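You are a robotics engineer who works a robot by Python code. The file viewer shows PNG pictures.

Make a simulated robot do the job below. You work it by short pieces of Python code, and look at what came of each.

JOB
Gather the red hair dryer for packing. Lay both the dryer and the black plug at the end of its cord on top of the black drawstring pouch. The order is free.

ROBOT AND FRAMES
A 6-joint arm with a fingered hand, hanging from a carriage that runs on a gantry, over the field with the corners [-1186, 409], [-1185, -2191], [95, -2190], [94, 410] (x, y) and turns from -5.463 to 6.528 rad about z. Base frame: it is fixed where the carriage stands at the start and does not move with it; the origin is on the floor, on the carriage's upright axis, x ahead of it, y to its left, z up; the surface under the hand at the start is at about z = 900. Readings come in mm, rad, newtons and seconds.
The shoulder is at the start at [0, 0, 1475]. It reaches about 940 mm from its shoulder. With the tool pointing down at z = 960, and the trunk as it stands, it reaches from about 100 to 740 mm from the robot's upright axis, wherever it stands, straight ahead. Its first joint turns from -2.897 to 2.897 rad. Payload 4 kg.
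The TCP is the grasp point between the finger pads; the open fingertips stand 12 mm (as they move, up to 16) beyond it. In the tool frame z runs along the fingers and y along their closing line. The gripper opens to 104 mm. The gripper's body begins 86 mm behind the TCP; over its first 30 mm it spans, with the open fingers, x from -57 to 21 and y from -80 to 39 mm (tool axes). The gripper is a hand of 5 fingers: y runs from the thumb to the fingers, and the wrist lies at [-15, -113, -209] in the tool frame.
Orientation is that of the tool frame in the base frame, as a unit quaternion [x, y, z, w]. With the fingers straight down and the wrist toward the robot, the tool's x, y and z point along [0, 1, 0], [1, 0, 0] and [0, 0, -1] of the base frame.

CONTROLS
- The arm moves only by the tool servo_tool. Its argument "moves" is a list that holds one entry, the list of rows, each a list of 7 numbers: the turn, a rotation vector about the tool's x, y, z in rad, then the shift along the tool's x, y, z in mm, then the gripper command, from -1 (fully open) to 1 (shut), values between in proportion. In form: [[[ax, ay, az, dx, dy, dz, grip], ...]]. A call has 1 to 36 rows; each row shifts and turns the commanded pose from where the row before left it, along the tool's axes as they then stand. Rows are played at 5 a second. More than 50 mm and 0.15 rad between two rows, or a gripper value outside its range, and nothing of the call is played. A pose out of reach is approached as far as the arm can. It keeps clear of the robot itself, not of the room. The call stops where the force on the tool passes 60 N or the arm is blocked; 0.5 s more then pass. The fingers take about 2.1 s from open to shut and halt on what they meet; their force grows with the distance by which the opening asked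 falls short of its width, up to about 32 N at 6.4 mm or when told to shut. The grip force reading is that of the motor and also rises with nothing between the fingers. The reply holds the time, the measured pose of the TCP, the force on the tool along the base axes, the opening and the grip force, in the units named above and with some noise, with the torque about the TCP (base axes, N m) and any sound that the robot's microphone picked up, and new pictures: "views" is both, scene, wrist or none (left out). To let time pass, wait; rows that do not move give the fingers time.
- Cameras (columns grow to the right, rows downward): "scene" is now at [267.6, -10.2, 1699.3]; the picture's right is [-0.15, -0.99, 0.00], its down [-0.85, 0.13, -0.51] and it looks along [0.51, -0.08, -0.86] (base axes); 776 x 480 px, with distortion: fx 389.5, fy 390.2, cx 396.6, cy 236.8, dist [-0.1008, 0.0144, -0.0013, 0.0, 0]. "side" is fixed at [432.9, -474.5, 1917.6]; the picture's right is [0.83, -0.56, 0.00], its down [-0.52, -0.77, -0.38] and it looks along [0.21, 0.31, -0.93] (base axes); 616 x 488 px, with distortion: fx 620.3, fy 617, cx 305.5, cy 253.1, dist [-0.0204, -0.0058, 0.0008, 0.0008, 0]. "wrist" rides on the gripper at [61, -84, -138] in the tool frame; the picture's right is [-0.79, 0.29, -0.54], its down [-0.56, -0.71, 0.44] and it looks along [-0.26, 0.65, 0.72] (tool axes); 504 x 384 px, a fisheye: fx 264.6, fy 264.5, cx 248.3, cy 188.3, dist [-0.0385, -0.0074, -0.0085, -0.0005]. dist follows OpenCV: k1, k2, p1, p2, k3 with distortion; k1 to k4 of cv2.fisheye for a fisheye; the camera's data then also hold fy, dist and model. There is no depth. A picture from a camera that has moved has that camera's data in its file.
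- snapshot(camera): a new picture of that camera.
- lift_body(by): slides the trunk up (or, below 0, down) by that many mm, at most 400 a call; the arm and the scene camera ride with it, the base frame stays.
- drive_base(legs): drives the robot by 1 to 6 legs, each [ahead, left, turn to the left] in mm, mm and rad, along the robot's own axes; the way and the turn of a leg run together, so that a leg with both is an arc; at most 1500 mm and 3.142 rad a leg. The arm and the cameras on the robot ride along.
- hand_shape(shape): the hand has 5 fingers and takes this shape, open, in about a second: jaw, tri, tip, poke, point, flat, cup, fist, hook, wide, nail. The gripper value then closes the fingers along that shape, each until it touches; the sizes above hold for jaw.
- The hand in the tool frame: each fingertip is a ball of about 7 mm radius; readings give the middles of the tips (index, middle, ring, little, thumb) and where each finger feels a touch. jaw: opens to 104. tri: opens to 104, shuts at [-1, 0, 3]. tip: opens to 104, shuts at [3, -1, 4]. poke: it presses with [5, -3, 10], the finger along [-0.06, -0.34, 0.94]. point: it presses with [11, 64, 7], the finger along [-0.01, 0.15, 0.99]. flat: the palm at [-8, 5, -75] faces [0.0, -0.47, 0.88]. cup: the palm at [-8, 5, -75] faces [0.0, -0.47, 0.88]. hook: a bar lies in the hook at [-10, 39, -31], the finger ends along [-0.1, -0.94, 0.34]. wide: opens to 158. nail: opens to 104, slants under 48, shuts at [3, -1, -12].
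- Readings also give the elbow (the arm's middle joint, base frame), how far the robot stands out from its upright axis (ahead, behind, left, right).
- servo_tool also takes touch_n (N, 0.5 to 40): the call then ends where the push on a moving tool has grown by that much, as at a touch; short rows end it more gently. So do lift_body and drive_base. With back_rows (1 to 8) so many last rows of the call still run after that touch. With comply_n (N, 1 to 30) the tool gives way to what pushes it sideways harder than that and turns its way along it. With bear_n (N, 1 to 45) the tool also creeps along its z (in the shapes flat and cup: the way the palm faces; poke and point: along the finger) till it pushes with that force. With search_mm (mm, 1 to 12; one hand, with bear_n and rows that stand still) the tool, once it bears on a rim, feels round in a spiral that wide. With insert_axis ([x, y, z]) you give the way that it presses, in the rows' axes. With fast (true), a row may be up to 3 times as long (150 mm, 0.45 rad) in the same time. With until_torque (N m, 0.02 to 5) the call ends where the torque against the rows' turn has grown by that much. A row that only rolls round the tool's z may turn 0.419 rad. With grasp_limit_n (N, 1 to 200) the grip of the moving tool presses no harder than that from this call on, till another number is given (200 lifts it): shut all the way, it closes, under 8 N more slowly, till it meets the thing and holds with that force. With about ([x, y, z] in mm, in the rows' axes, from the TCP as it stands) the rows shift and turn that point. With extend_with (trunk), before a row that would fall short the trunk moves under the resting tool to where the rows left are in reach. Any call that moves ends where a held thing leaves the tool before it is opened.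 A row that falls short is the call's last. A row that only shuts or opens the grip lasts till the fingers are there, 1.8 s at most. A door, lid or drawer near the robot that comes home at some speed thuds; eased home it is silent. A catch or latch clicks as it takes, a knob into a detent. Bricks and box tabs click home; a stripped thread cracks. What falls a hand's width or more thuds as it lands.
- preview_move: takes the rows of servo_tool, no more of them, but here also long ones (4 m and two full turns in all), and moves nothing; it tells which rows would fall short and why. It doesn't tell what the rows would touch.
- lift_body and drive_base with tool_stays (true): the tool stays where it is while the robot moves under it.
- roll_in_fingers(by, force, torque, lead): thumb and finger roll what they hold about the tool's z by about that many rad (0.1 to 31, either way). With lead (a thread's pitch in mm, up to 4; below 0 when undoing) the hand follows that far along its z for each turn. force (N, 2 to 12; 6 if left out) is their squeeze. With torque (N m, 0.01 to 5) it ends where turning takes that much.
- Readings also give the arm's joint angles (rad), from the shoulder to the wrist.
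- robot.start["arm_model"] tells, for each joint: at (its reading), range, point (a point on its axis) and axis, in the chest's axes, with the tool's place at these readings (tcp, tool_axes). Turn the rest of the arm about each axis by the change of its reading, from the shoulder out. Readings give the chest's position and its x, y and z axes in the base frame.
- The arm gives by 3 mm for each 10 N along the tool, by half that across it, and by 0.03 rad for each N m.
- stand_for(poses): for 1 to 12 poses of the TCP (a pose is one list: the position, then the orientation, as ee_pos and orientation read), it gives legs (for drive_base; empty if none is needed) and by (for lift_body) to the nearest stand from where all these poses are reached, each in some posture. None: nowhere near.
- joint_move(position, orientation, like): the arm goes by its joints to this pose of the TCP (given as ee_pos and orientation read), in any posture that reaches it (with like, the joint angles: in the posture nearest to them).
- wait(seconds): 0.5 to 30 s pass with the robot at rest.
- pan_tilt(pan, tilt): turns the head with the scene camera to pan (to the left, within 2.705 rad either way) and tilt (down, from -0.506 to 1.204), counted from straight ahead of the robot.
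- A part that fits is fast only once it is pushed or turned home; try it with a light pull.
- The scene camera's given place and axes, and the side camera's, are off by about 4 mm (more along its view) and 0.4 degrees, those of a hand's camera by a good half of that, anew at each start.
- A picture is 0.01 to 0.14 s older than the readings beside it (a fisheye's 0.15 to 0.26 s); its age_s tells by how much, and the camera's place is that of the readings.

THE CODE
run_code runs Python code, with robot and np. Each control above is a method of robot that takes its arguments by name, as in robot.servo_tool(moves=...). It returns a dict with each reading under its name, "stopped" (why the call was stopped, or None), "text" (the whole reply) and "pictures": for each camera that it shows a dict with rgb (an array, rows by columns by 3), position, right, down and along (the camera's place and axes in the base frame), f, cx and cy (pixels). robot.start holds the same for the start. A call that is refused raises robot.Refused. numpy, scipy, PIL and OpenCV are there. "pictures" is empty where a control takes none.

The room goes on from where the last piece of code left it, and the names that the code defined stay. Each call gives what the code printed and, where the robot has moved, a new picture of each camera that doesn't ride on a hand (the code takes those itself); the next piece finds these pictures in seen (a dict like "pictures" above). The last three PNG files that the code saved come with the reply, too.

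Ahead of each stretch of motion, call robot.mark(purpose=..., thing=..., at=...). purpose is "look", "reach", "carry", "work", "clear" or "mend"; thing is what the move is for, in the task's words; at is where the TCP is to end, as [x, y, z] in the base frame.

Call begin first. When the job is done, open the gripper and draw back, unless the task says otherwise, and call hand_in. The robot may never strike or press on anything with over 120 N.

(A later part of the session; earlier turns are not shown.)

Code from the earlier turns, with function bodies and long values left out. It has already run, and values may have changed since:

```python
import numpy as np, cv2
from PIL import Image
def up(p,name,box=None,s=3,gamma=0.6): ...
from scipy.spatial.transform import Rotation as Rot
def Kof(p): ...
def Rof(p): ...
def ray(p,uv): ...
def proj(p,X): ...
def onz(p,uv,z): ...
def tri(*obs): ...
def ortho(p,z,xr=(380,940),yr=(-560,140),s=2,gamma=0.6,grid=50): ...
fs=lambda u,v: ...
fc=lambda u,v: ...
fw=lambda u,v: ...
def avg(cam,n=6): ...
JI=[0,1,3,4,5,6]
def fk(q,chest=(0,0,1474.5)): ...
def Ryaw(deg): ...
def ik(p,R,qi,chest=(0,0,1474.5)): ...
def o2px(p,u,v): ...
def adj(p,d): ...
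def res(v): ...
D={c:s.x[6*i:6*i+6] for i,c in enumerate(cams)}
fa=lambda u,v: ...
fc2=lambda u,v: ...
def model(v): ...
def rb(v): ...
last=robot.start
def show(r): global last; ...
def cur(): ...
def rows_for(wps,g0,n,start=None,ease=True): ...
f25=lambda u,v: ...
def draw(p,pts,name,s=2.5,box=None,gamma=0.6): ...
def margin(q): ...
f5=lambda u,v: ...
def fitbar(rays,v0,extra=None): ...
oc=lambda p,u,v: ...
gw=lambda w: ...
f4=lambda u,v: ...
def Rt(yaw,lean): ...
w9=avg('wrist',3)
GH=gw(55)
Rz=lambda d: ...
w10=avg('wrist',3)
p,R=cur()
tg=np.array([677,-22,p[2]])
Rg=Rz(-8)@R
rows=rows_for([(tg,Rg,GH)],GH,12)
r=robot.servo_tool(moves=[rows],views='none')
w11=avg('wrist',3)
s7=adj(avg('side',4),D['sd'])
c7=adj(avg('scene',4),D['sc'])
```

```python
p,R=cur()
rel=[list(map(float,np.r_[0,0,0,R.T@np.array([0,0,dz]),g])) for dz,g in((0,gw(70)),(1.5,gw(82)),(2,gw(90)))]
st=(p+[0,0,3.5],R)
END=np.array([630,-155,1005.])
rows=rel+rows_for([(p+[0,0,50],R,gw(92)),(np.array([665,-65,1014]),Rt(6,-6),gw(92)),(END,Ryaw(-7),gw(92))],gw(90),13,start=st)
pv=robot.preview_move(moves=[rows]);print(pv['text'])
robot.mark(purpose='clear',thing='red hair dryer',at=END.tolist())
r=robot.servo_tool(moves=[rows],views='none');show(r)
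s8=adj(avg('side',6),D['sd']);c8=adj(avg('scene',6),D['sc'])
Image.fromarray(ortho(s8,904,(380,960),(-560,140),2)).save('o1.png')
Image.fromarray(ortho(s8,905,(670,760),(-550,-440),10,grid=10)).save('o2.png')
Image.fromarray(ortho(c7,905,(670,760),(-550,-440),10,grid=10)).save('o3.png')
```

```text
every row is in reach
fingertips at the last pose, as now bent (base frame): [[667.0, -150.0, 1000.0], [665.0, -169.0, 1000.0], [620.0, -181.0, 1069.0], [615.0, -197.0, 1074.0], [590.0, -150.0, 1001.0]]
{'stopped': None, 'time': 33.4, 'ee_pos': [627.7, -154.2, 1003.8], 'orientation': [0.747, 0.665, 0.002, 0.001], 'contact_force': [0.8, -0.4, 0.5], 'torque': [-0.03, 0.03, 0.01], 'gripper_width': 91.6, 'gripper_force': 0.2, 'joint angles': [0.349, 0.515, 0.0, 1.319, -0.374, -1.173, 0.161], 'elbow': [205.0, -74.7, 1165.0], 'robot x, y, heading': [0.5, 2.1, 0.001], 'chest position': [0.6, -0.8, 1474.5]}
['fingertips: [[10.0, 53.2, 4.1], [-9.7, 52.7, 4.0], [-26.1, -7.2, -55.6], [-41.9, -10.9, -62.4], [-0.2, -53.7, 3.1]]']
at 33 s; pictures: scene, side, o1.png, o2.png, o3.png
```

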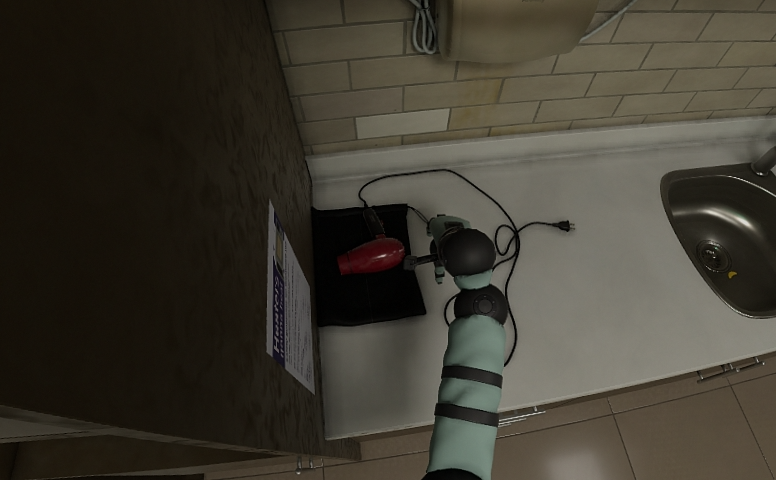

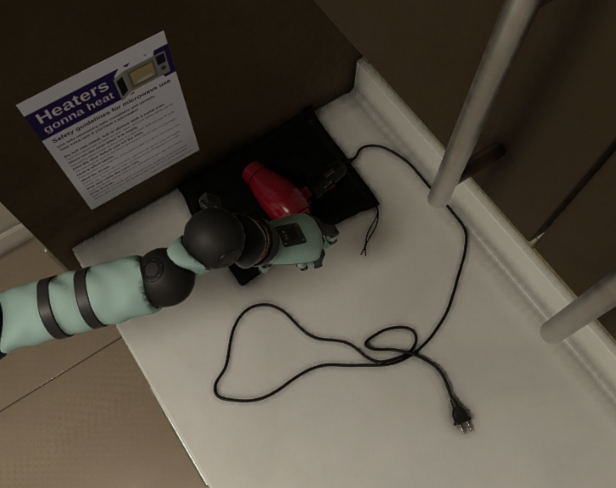

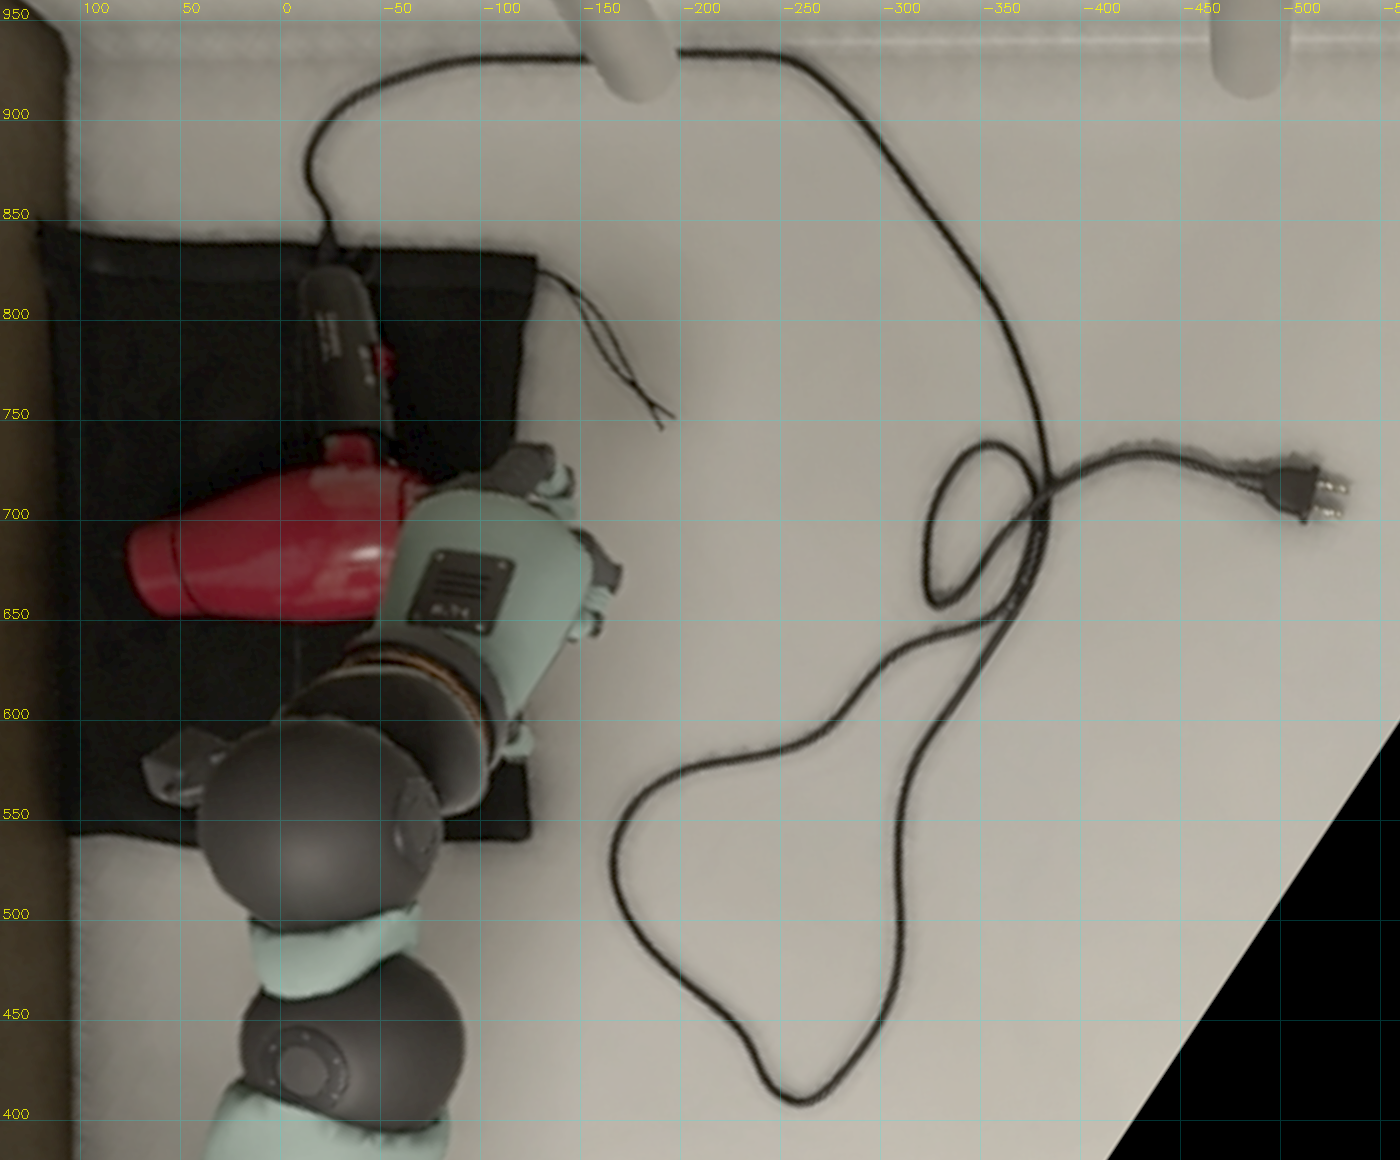

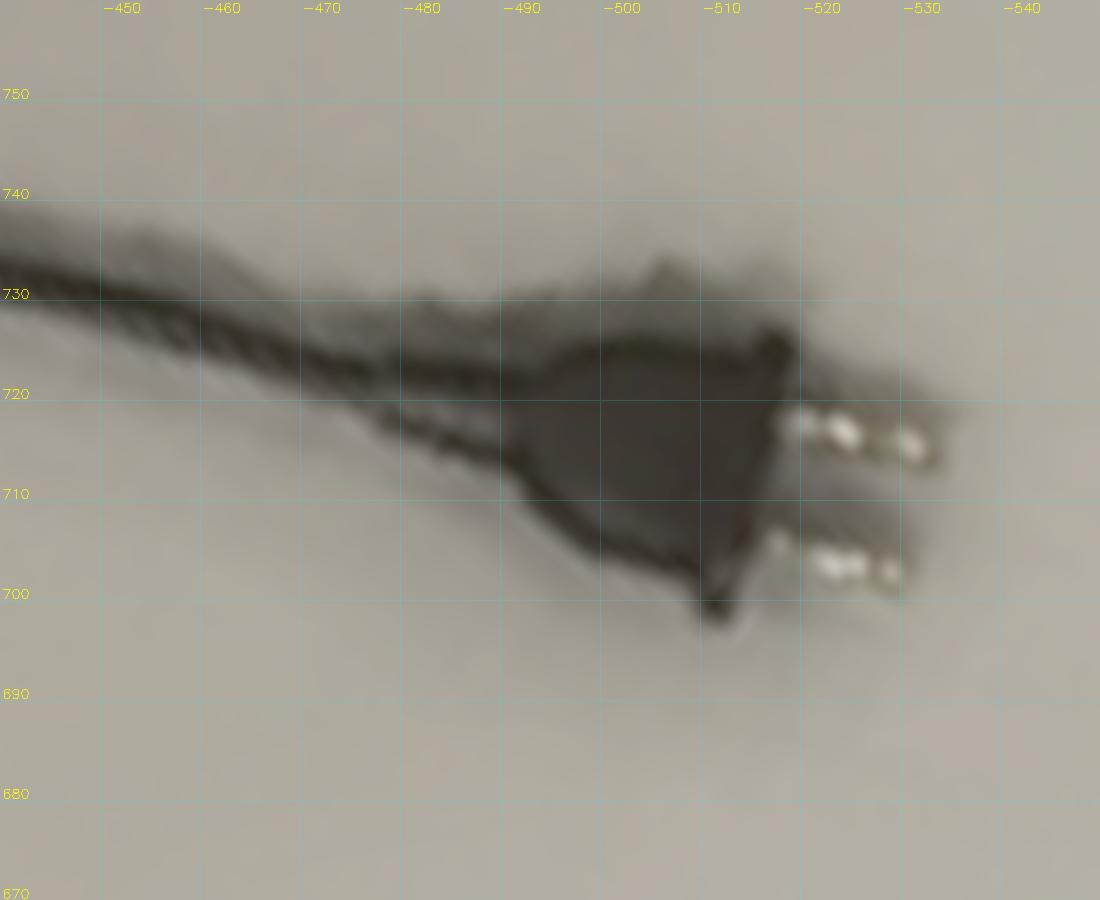

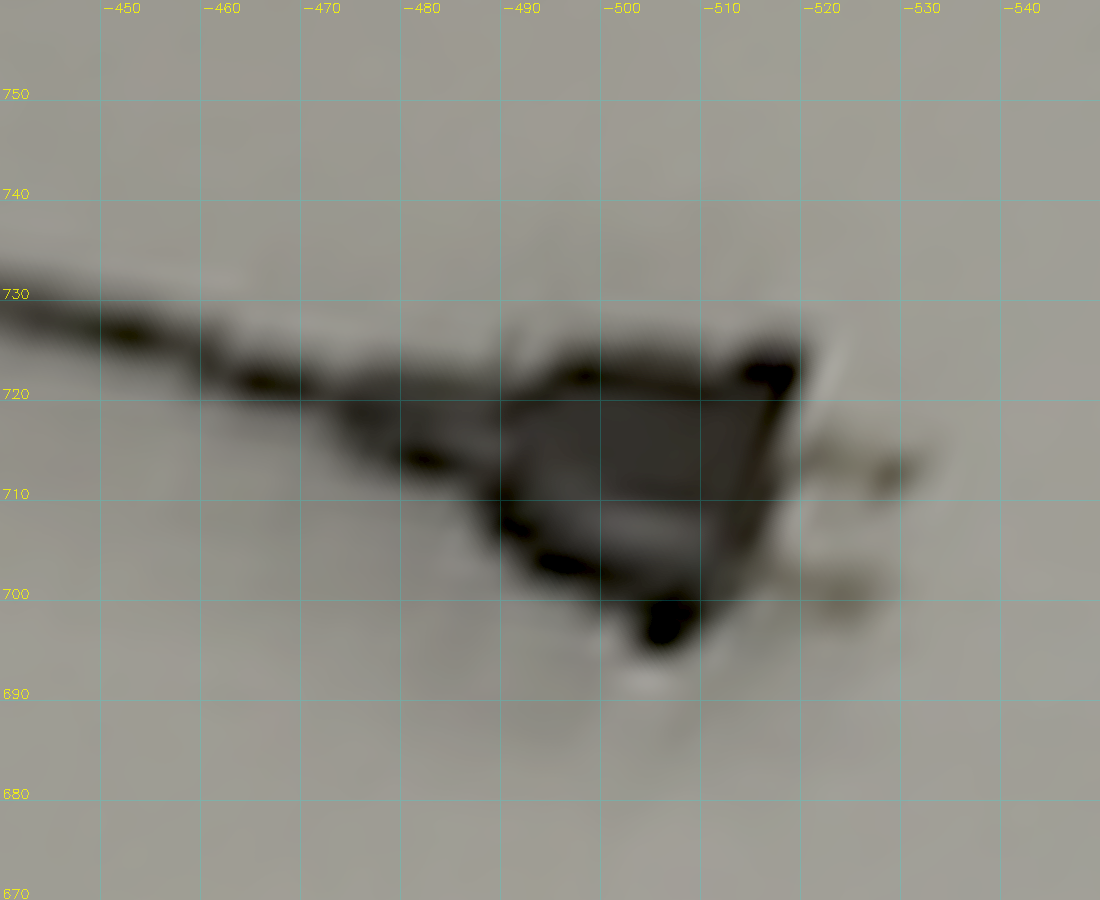

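```python
robot.mark(purpose='reach',thing='black plug',at=[714.,-505.,905.])
show(robot.hand_shape(shape='nail'))
r=robot.drive_base(legs=[[84,-352,0]]);show(r)
```

```text
{'stopped': None, 'time': 34.3, 'ee_pos': [627.8, -154.0, 1003.9], 'orientation': [0.747, 0.665, 0.002, 0.001], 'contact_force': [0.0, 1.1, 0.6], 'torque': [0.0, 0.0, 0.0], 'gripper_width': 101.9, 'gripper_force': 0.0, 'joint angles': [0.349, 0.513, 0.0, 1.319, -0.372, -1.173, 0.159], 'elbow': [203.0, -73.4, 1165.2], 'robot x, y, heading': [0.5, 2.1, 0.001], 'chest position': [0.6, -0.9, 1474.5]}
['fingertips: [[9.5, 54.3, 4.8], [-9.9, -3.0, -43.6], [-26.1, -7.2, -55.6], [-41.9, -10.9, -62.4], [-0.2, -58.4, 1.9]]']
{'stopped': None, 'time': 36.7, 'ee_pos': [707.4, -513.1, 1002.7], 'orientation': [0.748, 0.663, 0.002, 0.001], 'contact_force': [0.0, -0.4, 0.6], 'torque': [-0.02, -0.02, 0.02], 'gripper_width': 101.9, 'gripper_force': 0.1, 'joint angles': [0.349, 0.515, 0.0, 1.319, -0.372, -1.173, 0.161], 'elbow': [287.4, -428.8, 1168.2], 'robot x, y, heading': [82.9, -354.9, -0.004], 'chest position': [82.0, -356.3, 1474.2]}
['fingertips: [[9.8, 53.2, 5.1], [-10.0, -2.8, -46.7], [-26.1, -7.2, -55.6], [-41.9, -10.9, -62.4], [-0.2, -58.4, 1.9]]']
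at 37 s; pictures: scene, side
```

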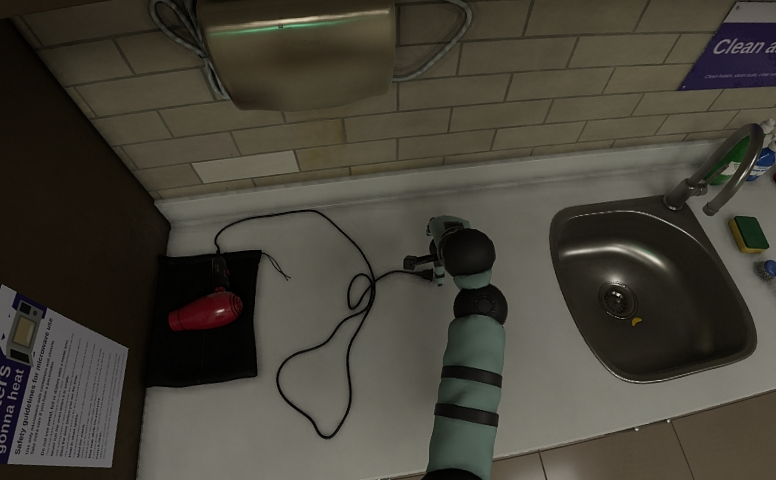

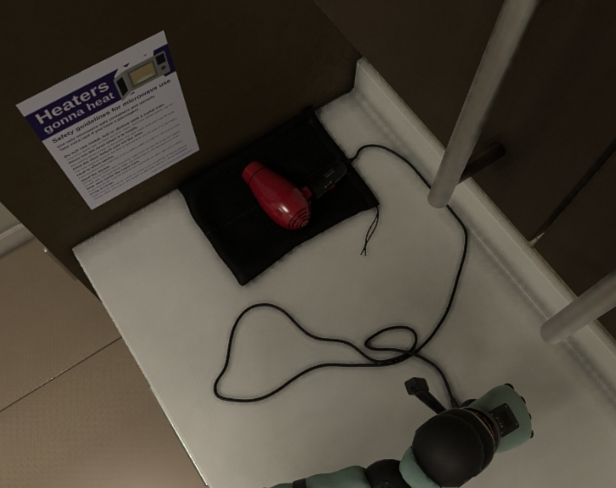

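```python
w12=avg('wrist',3);up(w12,'w0.png',s=2.5)
P1=np.array([713,-507.5,932.])
rows=rows_for([(P1,Ryaw(-13),gw(38))],-1,8)
for i,rw in enumerate(rows): rw[6]=gw(max(38,102-12*(i+1)))
print(robot.preview_move(moves=[rows])['text'])
robot.mark(purpose='reach',thing='black plug',at=[713.,-507.,901.])
r=robot.servo_tool(moves=[rows],views='none');show(r)
w13=avg('wrist',4);up(w13,'w.png',(130,150,330,330),s=5)
```

```text
every row is in reach
fingertips at the last pose, as now bent (base frame): [[767.0, -510.0, 928.0], [707.0, -517.0, 980.0], [701.0, -532.0, 988.0], [694.0, -547.0, 995.0], [656.0, -495.0, 931.0]]
{'stopped': None, 'time': 38.8, 'ee_pos': [711.9, -508.3, 932.1], 'orientation': [0.783, 0.622, 0.0, -0.001], 'contact_force': [0.4, -0.7, 0.0], 'torque': [-0.04, -0.04, 0.01], 'gripper_width': 37.1, 'gripper_force': 0.0, 'joint angles': [0.269, 0.494, 0.0, 1.133, -0.052, -0.983, 0.009], 'elbow': [285.0, -412.7, 1162.6], 'robot x, y, heading': [83.0, -355.4, -0.004], 'chest position': [80.8, -357.9, 1474.0]}
['fingertips: [[8.1, 25.7, -11.0], [-10.0, -4.5, -47.8], [-26.1, -7.2, -55.6], [-42.0, -10.4, -61.0], [1.2, -26.0, -14.2]]']
at 39 s; pictures: scene, side, w0.png, w.png
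```

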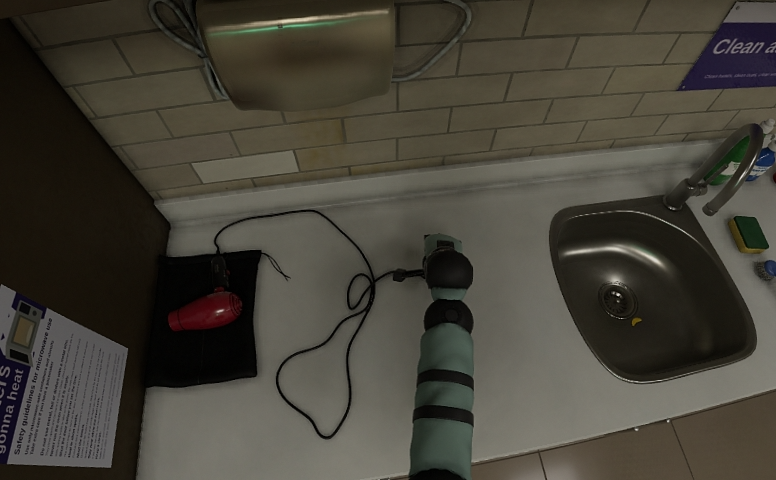

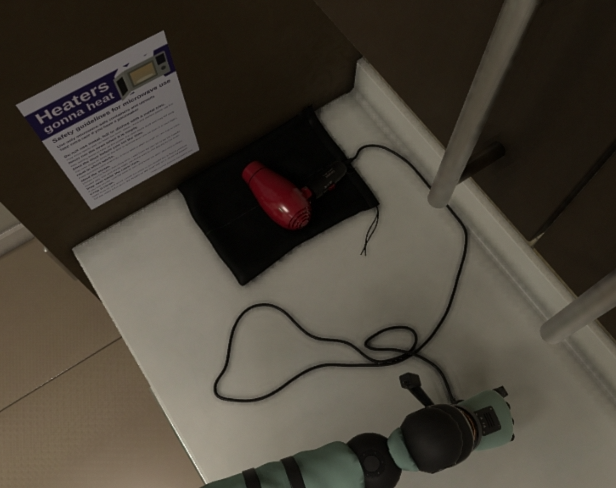

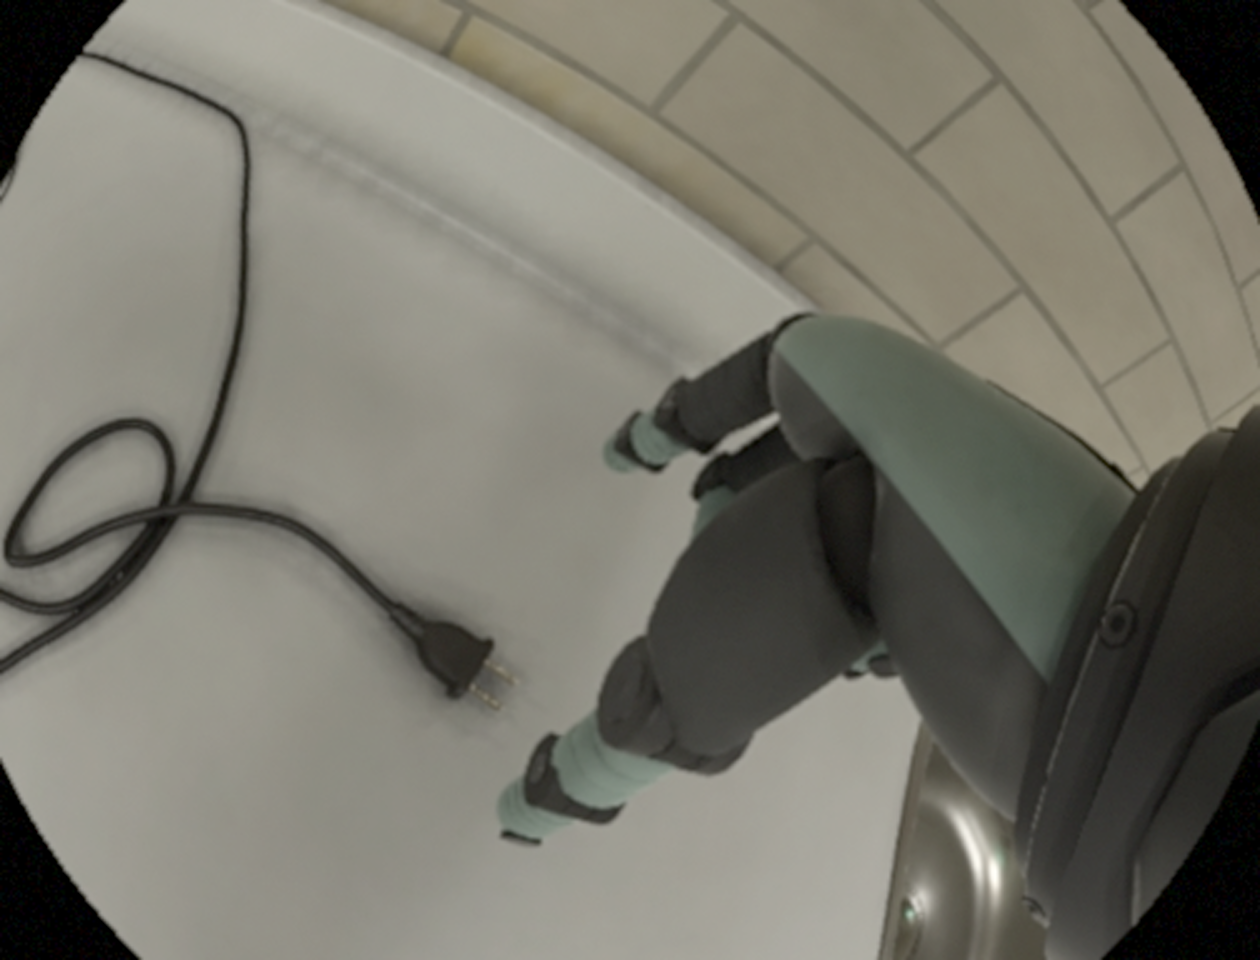

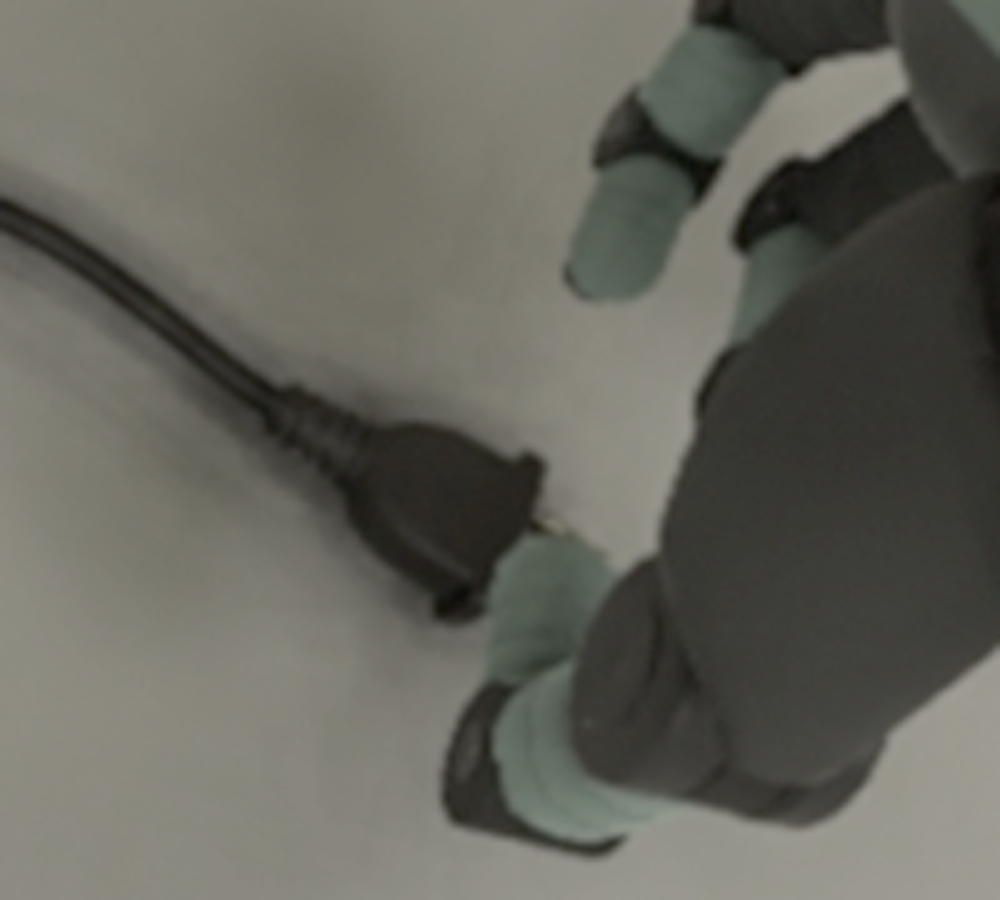

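```python
g5=lambda u,v:(130+(u+.5)/5-.5,150+(v+.5)/5-.5)
os_=lambda u,v:proj(s8,[760-v/10,-440-u/10,905])[0]
print('relief end',tri((w12,f25(397,608)),(w13,g5(283,404)),(s8,os_(340,370))),tri((w12,f25(397,608)),(w13,g5(283,404))))
print('neck',tri((w12,f25(420,635)),(w13,g5(362,457)),(s8,os_(515,420))))
print('far flange top',tri((w12,f25(492,642)),(w13,g5(538,458)),(s8,os_(785,330))))
p,R=cur();tips=np.array(last['fingertips']);T=p+tips[[0,4]]@R.T;print(T,T.mean(0))
for z in (904,):
    Image.fromarray(ortho(w13,z,(670,760),(-550,-440),10,grid=10)).save('o2.png')
    Image.fromarray(ortho(w12,z,(670,760),(-550,-440),10,grid=10)).save('o3.png')
draw(w13,[(T,(255,255,0)),(T-[0,0,T[:,2].mean()-904],(0,255,255))],'w.png',5,(130,150,330,330))
```

```text
relief end (array([ 717.9, -475.4,  912.8]), [1.6, 1.6, 3.1]) (array([ 714.7, -475.2,  916.7]), [0.0, 0.0])
neck (array([ 716.5, -491. ,  903.3]), [3.0, 1.3, 2.0])
far flange top (array([ 725.1, -518.2,  905.8]), [2.4, 1.2, 1.6])
[[ 738.78 -506.24  943.07]
 [ 686.86 -501.27  946.34]] [ 712.82 -503.76  944.71]
at 39 s; pictures: o2.png, o3.png, w.png
```

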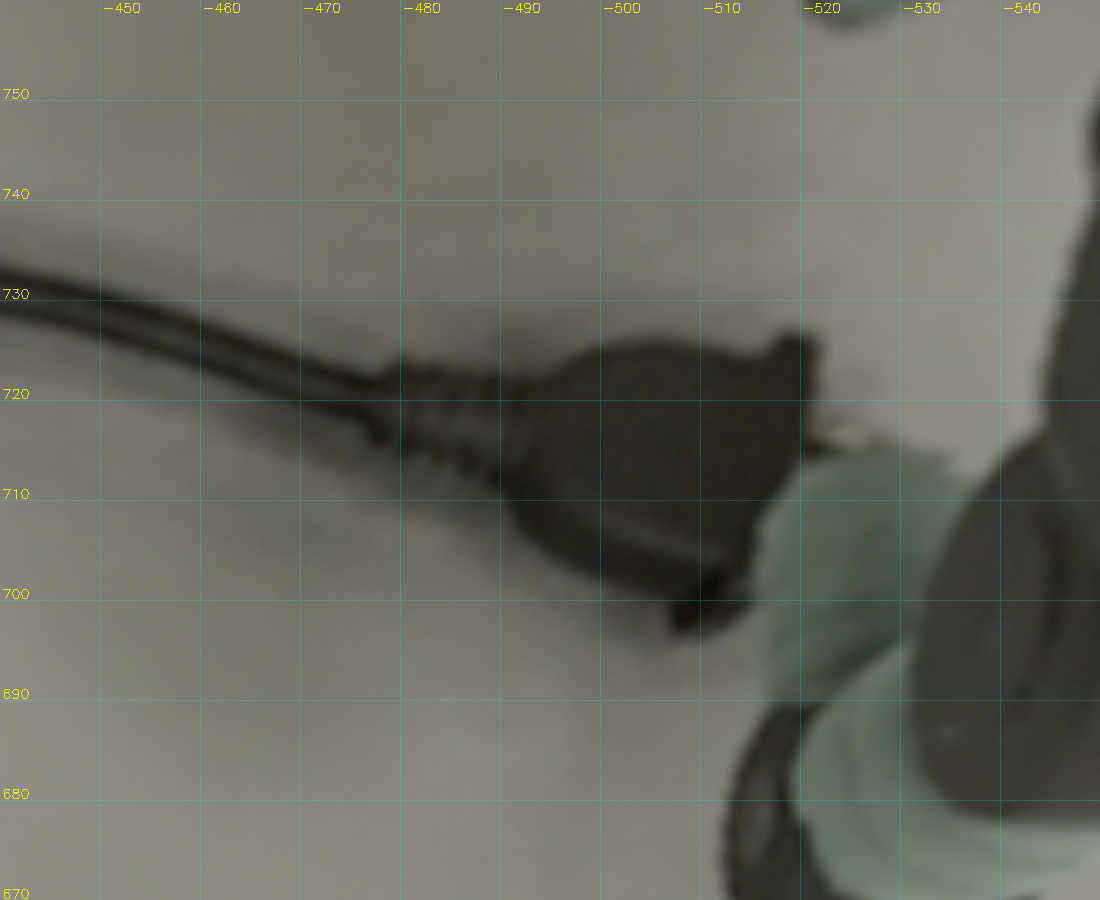

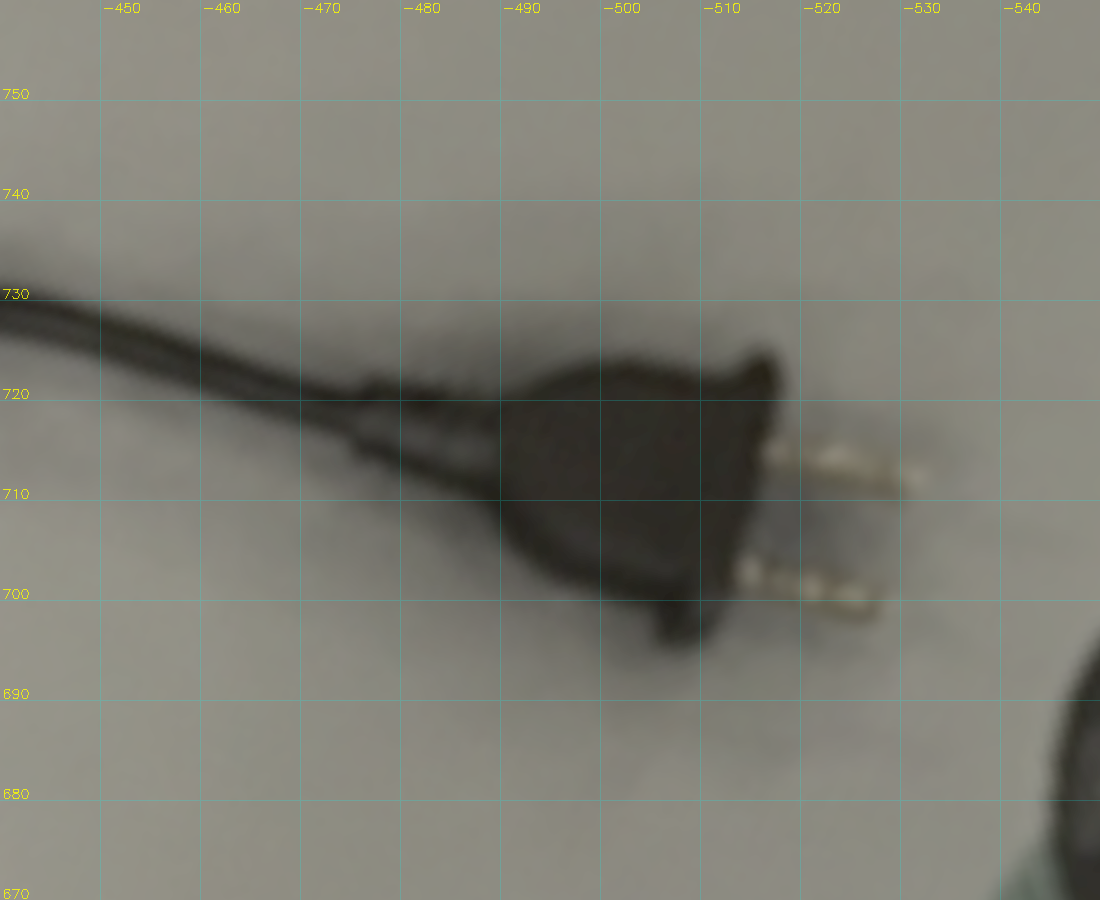

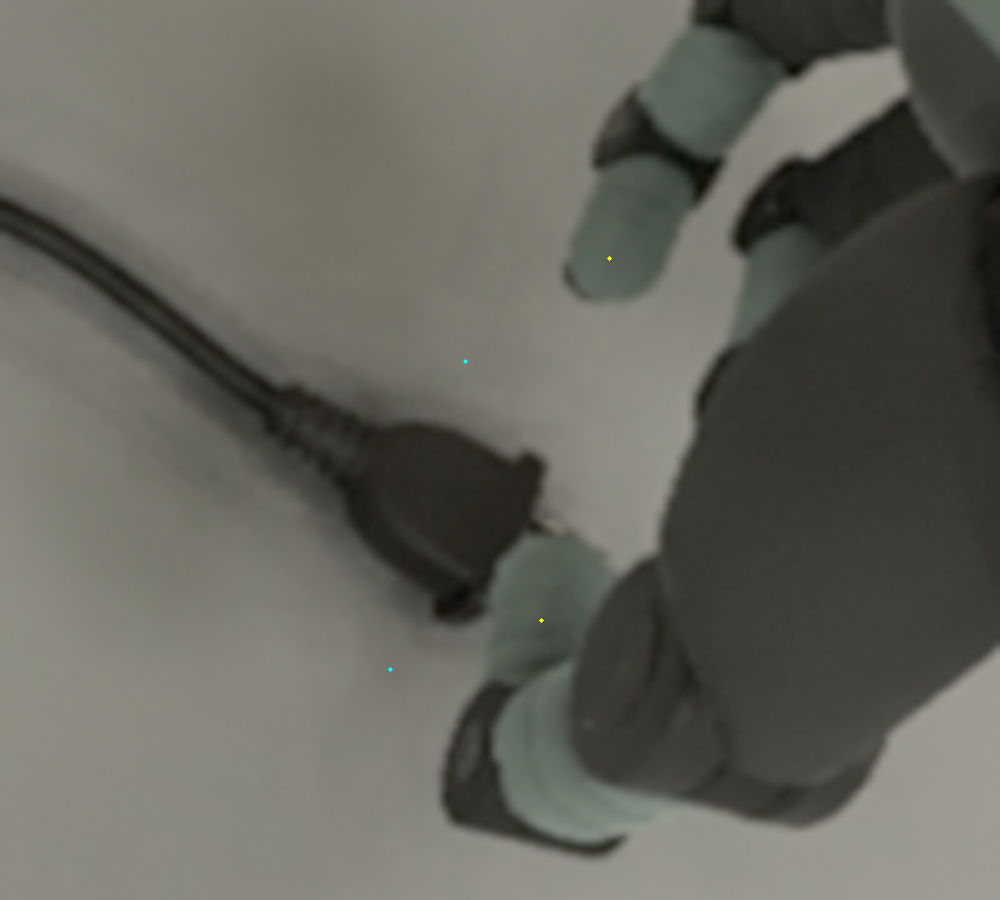

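```python
g=gw(38)
tg=np.array([712.4,-509.5,912.])
rows=rows_for([(tg,Ryaw(-18),g)],g,3,ease=False)+[[0,0,0,0,0,3,g]]*8
robot.mark(purpose='reach',thing='black plug',at=[712.4,-509.5,895.])
r=robot.servo_tool(moves=[rows],touch_n=3,views='none');show(r)
w14=avg('wrist',4);up(w14,'w.png',(130,150,330,330),s=5)
```

```text
{'stopped': "stopped in row 11: the force on the tool changed by as much as was asked; the commanded pose now lies on the row's line, as far along as the tool got", 'time': 41.7, 'ee_pos': [713.8, -510.2, 894.6], 'orientation': [0.809, 0.588, -0.002, 0.0], 'contact_force': [0.0, -0.9, 0.8], 'torque': [0.03, -0.07, 0.02], 'gripper_width': 37.2, 'gripper_force': 0.0, 'joint angles': [0.232, 0.51, 0.0, 0.99, 0.072, -0.857, 0.007], 'elbow': [289.8, -406.2, 1167.0], 'robot x, y, heading': [83.0, -355.4, -0.004], 'chest position': [80.8, -357.8, 1474.0]}
['fingertips: [[7.8, 24.9, -12.4], [-9.9, -3.8, -46.6], [-26.1, -7.2, -55.6], [-42.0, -10.4, -61.0], [0.3, -26.5, -12.7]]', 'touch: [[12.1, 21.1, -5.4], -, -, -, -]', "stopped in row 11: the force on the tool changed by as much as was asked; the commanded pose now lies on the row's line, as far along as the tool got"]
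at 42 s; pictures: scene, side, w.png
```

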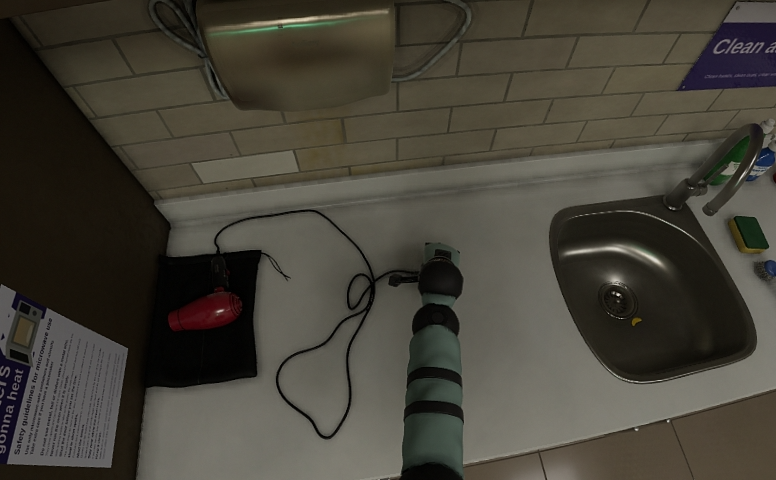

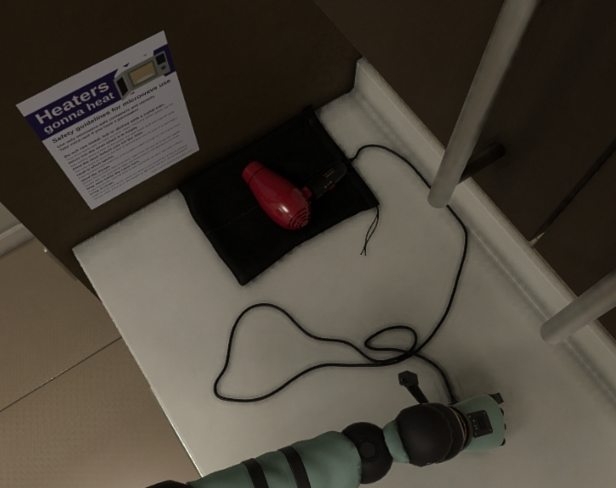

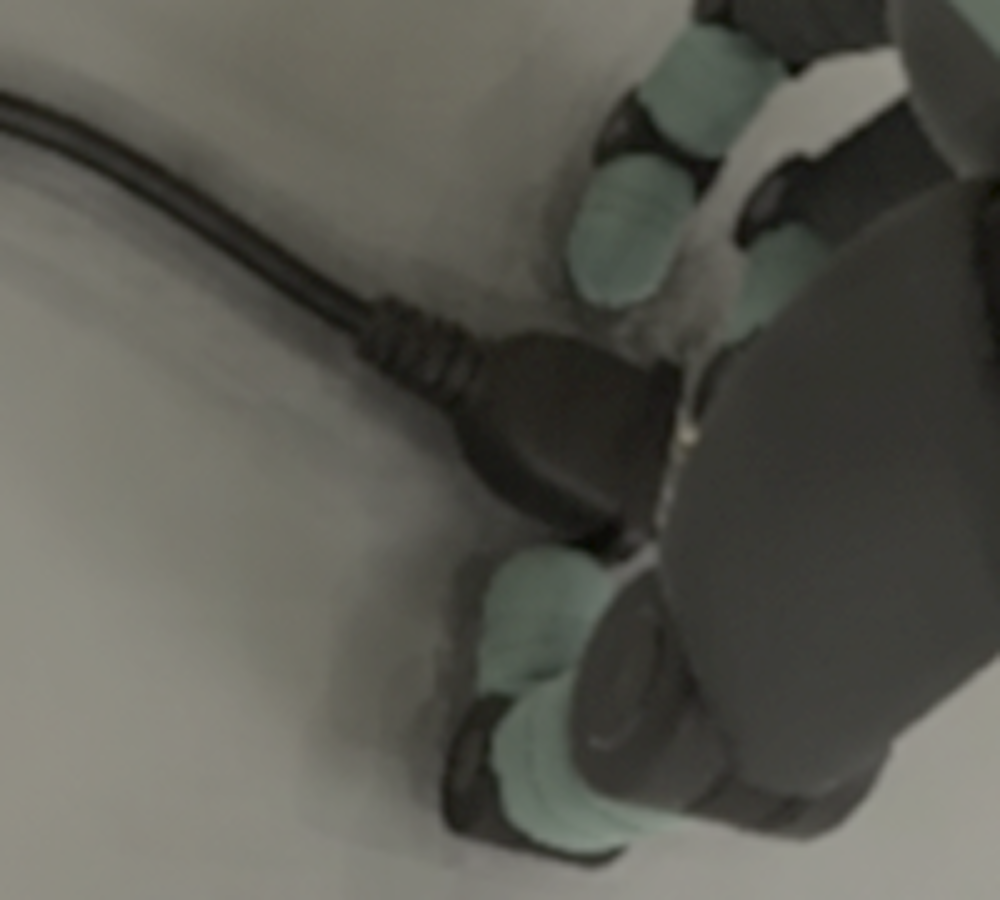

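```python
p,R=cur()
for nm,u,z in [('relief end',(368,320),908),('neck',(465,385),909),('far shoulder',(540,333),914),('far flange back',(650,362),912),('far flange tip',(680,370),912),('near flange back',(585,545),903),('near flange top back',(615,520),912),('near side low',(520,510),902),('near side top',(555,460),915)]:
    print(nm,R.T@(onz(w14,g5(*u),z)-p))
print(R.T@(tri((w13,g5(283,404)),(w14,g5(368,320)),(w12,f25(397,608)))[0]-p))
```

```text
relief end [ 35.03  -5.47 -13.5 ]
neck [ 21.72  -6.32 -14.46]
far shoulder [ 17.47   2.07 -19.46]
far flange back [  1.93   8.99 -17.43]
far flange tip [ -2.39  10.55 -17.42]
near flange back [ -2.14 -12.91  -8.36]
near flange top back [ -0.4  -12.9  -17.37]
near side low [  7.03 -12.79  -7.39]
near side top [ 10.53 -12.03 -20.41]
[ 33.55  -5.36 -12.7 ]
at 42 s; pictures: none, as the robot has not moved
```

```python
robot.mark(purpose='reach',thing='black plug',at=[714.,-505.5,895.])
r=robot.servo_tool(moves=[[[0,0,0,4.3,-1.5,0,gw(38)],[0,0,0,0,0,0,1],[0,0,0,0,0,0,1],[0,0,0,0,0,0,1]]],grasp_limit_n=8,bear_n=2,views='none');show(r)
w15=avg('wrist',4);up(w15,'w.png',(130,150,330,330),s=5)
```

```text
{'stopped': None, 'time': 43.9, 'ee_pos': [713.1, -505.2, 894.7], 'orientation': [0.809, 0.588, -0.002, 0.0], 'contact_force': [-1.0, 0.3, 3.5], 'torque': [-0.01, -0.02, 0.0], 'gripper_width': 23.3, 'gripper_force': 7.9, 'joint angles': [0.223, 0.506, 0.0, 0.993, 0.08, -0.857, 0.007], 'elbow': [292.8, -404.8, 1162.8], 'robot x, y, heading': [83.0, -355.4, -0.004], 'chest position': [80.8, -357.8, 1474.0]}
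['fingertips: [[6.9, 15.3, -13.5], [-9.9, -4.0, -55.7], [-26.2, -6.0, -64.4], [-41.8, -9.0, -69.2], [0.7, -20.8, -13.8]]', 'touch: [[5.8, 12.1, -10.9], -, -, -, [1.9, -15.1, -11.8]]']
at 44 s; pictures: scene, side, w.png
```

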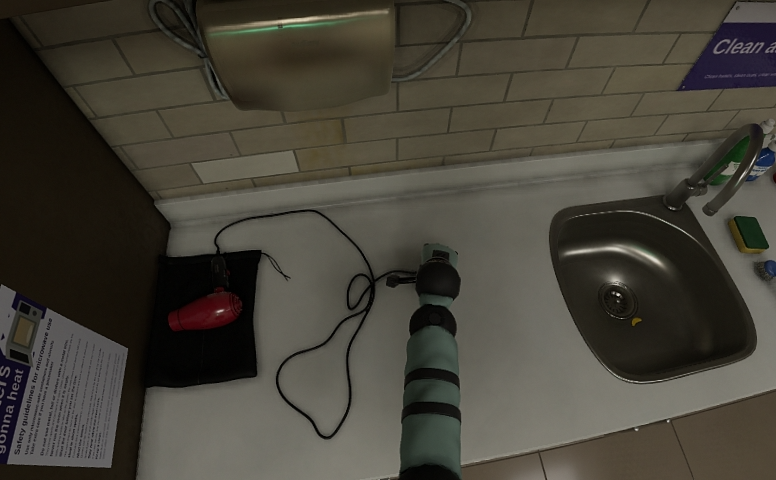

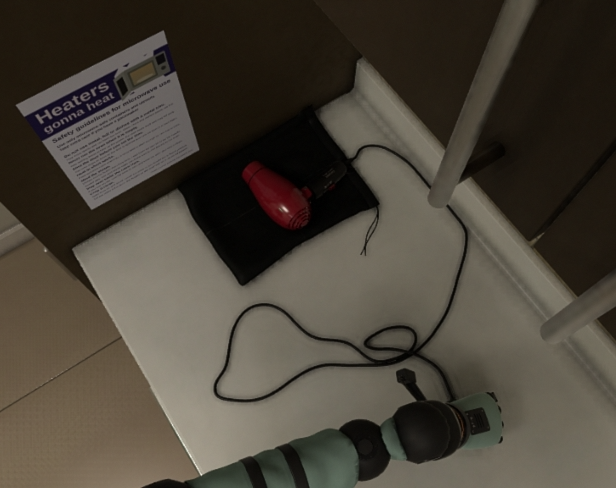

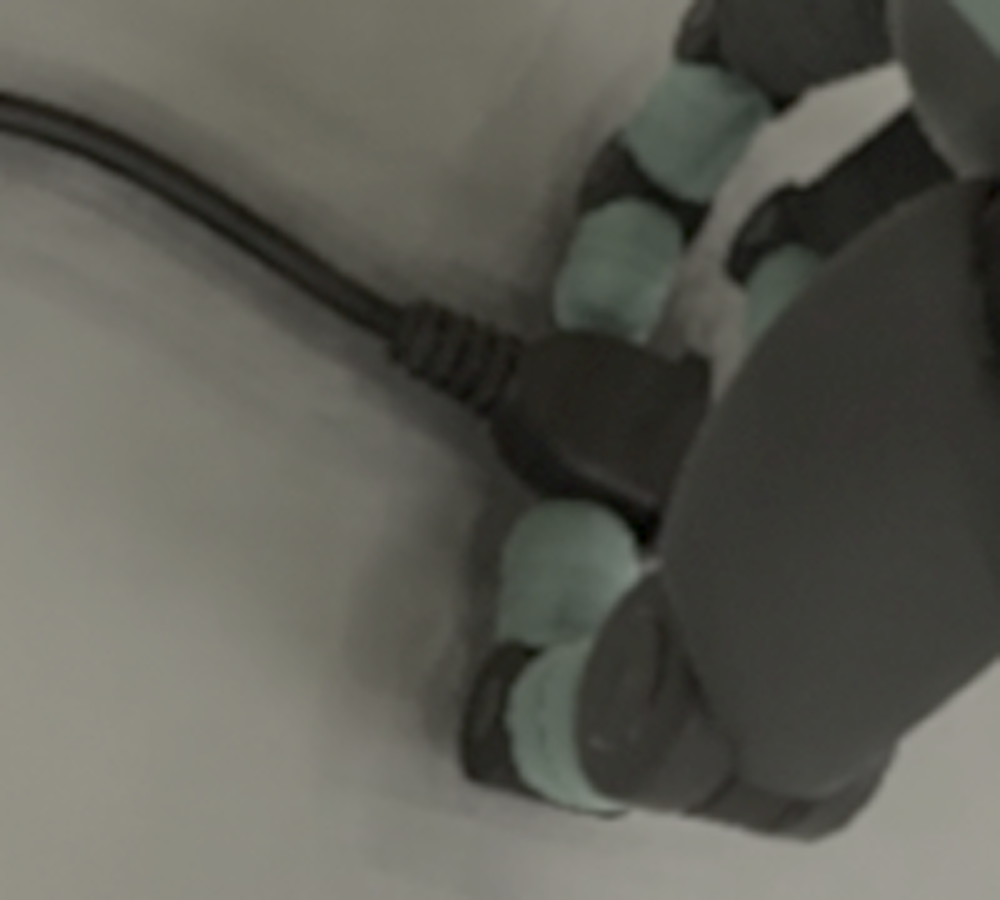

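```python
p,R=cur();ch=np.array(last['chest position']);qc=np.array(last['joint angles'])[JI]
def chk(wps,n=30):
    rows=rows_for(wps,1,n);P,Q=p.copy(),R.copy();q=qc.copy();out=[]
    for rw in rows:
        P=P+Q@np.array(rw[3:6]);Q=Q@Rot.from_rotvec(rw[:3]).as_matrix();q,e=ik(P,Q,q,ch);out.append(np.r_[q,e])
    out=np.array(out);return out
for yw,ln in [(85,0),(95,0),(85,-12),(95,-12),(105,-12),(115,-12),(105,-20)]:
    wps=[(p+[0,0,30],R,1),(np.array([712,-440,980]),Ryaw(5),1),(np.array([675,-300,995]),Ryaw(40),1),(np.array([612,-130,980]),Rt(yw-15,ln/2),1),(np.array([592,0,940]),Rt(yw,ln),1),(np.array([592,0,900]),Rt(yw,ln),1)]
    o=chk(wps);print(yw,ln,'maxerr',o[:,-1].max().round(1),'min j5',o[:,3].min().round(2),'min elbow',o[:,2].min().round(2),'end',o[-1])
```

```text
85 0 maxerr 0.0 min j5 -1.35 min elbow 0.43 end [-0.34  0.81  0.43 -0.84 -0.74 -0.41  0.  ]
95 0 maxerr 8.9 min j5 -1.41 min elbow 0.1 end [-0.34  0.96  0.12 -0.81 -0.67 -0.66  8.88]
85 -12 maxerr 0.0 min j5 -1.28 min elbow 0.9 end [-0.38  0.56  0.9  -0.75 -0.82 -0.45  0.  ]
95 -12 maxerr 0.0 min j5 -1.37 min elbow 0.71 end [-0.35  0.67  0.71 -0.86 -0.78 -0.57  0.  ]
105 -12 maxerr 0.0 min j5 -1.44 min elbow 0.4 end [-0.33  0.82  0.4  -0.91 -0.72 -0.79  0.  ]
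115 -12 maxerr 9.7 min j5 -1.47 min elbow 0.09 end [-0.33  0.96  0.11 -0.88 -0.67 -1.04  9.71]
105 -20 maxerr 0.0 min j5 -1.42 min elbow 0.75 end [-0.33  0.63  0.75 -0.91 -0.75 -0.77  0.  ]
at 44 s; pictures: none, as the robot has not moved
```

```python
robot.mark(purpose='carry',thing='black plug',at=[592.,0.,902.])
r=robot.servo_tool(moves=[[[0,0,0,0,0,-8,1]]*6],views='none');show(r)
w16=avg('wrist',3);up(w16,'w.png',s=2.5)
```

```text
{'stopped': None, 'time': 45.6, 'ee_pos': [714.3, -504.5, 941.3], 'orientation': [0.809, 0.588, -0.002, 0.0], 'contact_force': [0.1, -0.1, -0.3], 'torque': [-0.05, 0.0, 0.01], 'gripper_width': 22.5, 'gripper_force': 7.6, 'joint angles': [0.218, 0.49, 0.0, 1.166, 0.106, -1.012, -0.019], 'elbow': [288.1, -404.8, 1161.3], 'robot x, y, heading': [83.0, -355.4, -0.004], 'chest position': [80.8, -357.8, 1474.0]}
['fingertips: [[7.5, 15.7, -12.2], [-9.6, -2.7, -59.2], [-27.1, -5.4, -64.8], [-43.0, -7.6, -69.9], [1.0, -20.6, -13.1]]', 'touch: [[6.0, 12.1, -12.0], -, -, -, [0.9, -14.6, -13.5]]']
at 46 s; pictures: scene, side, w.png
```

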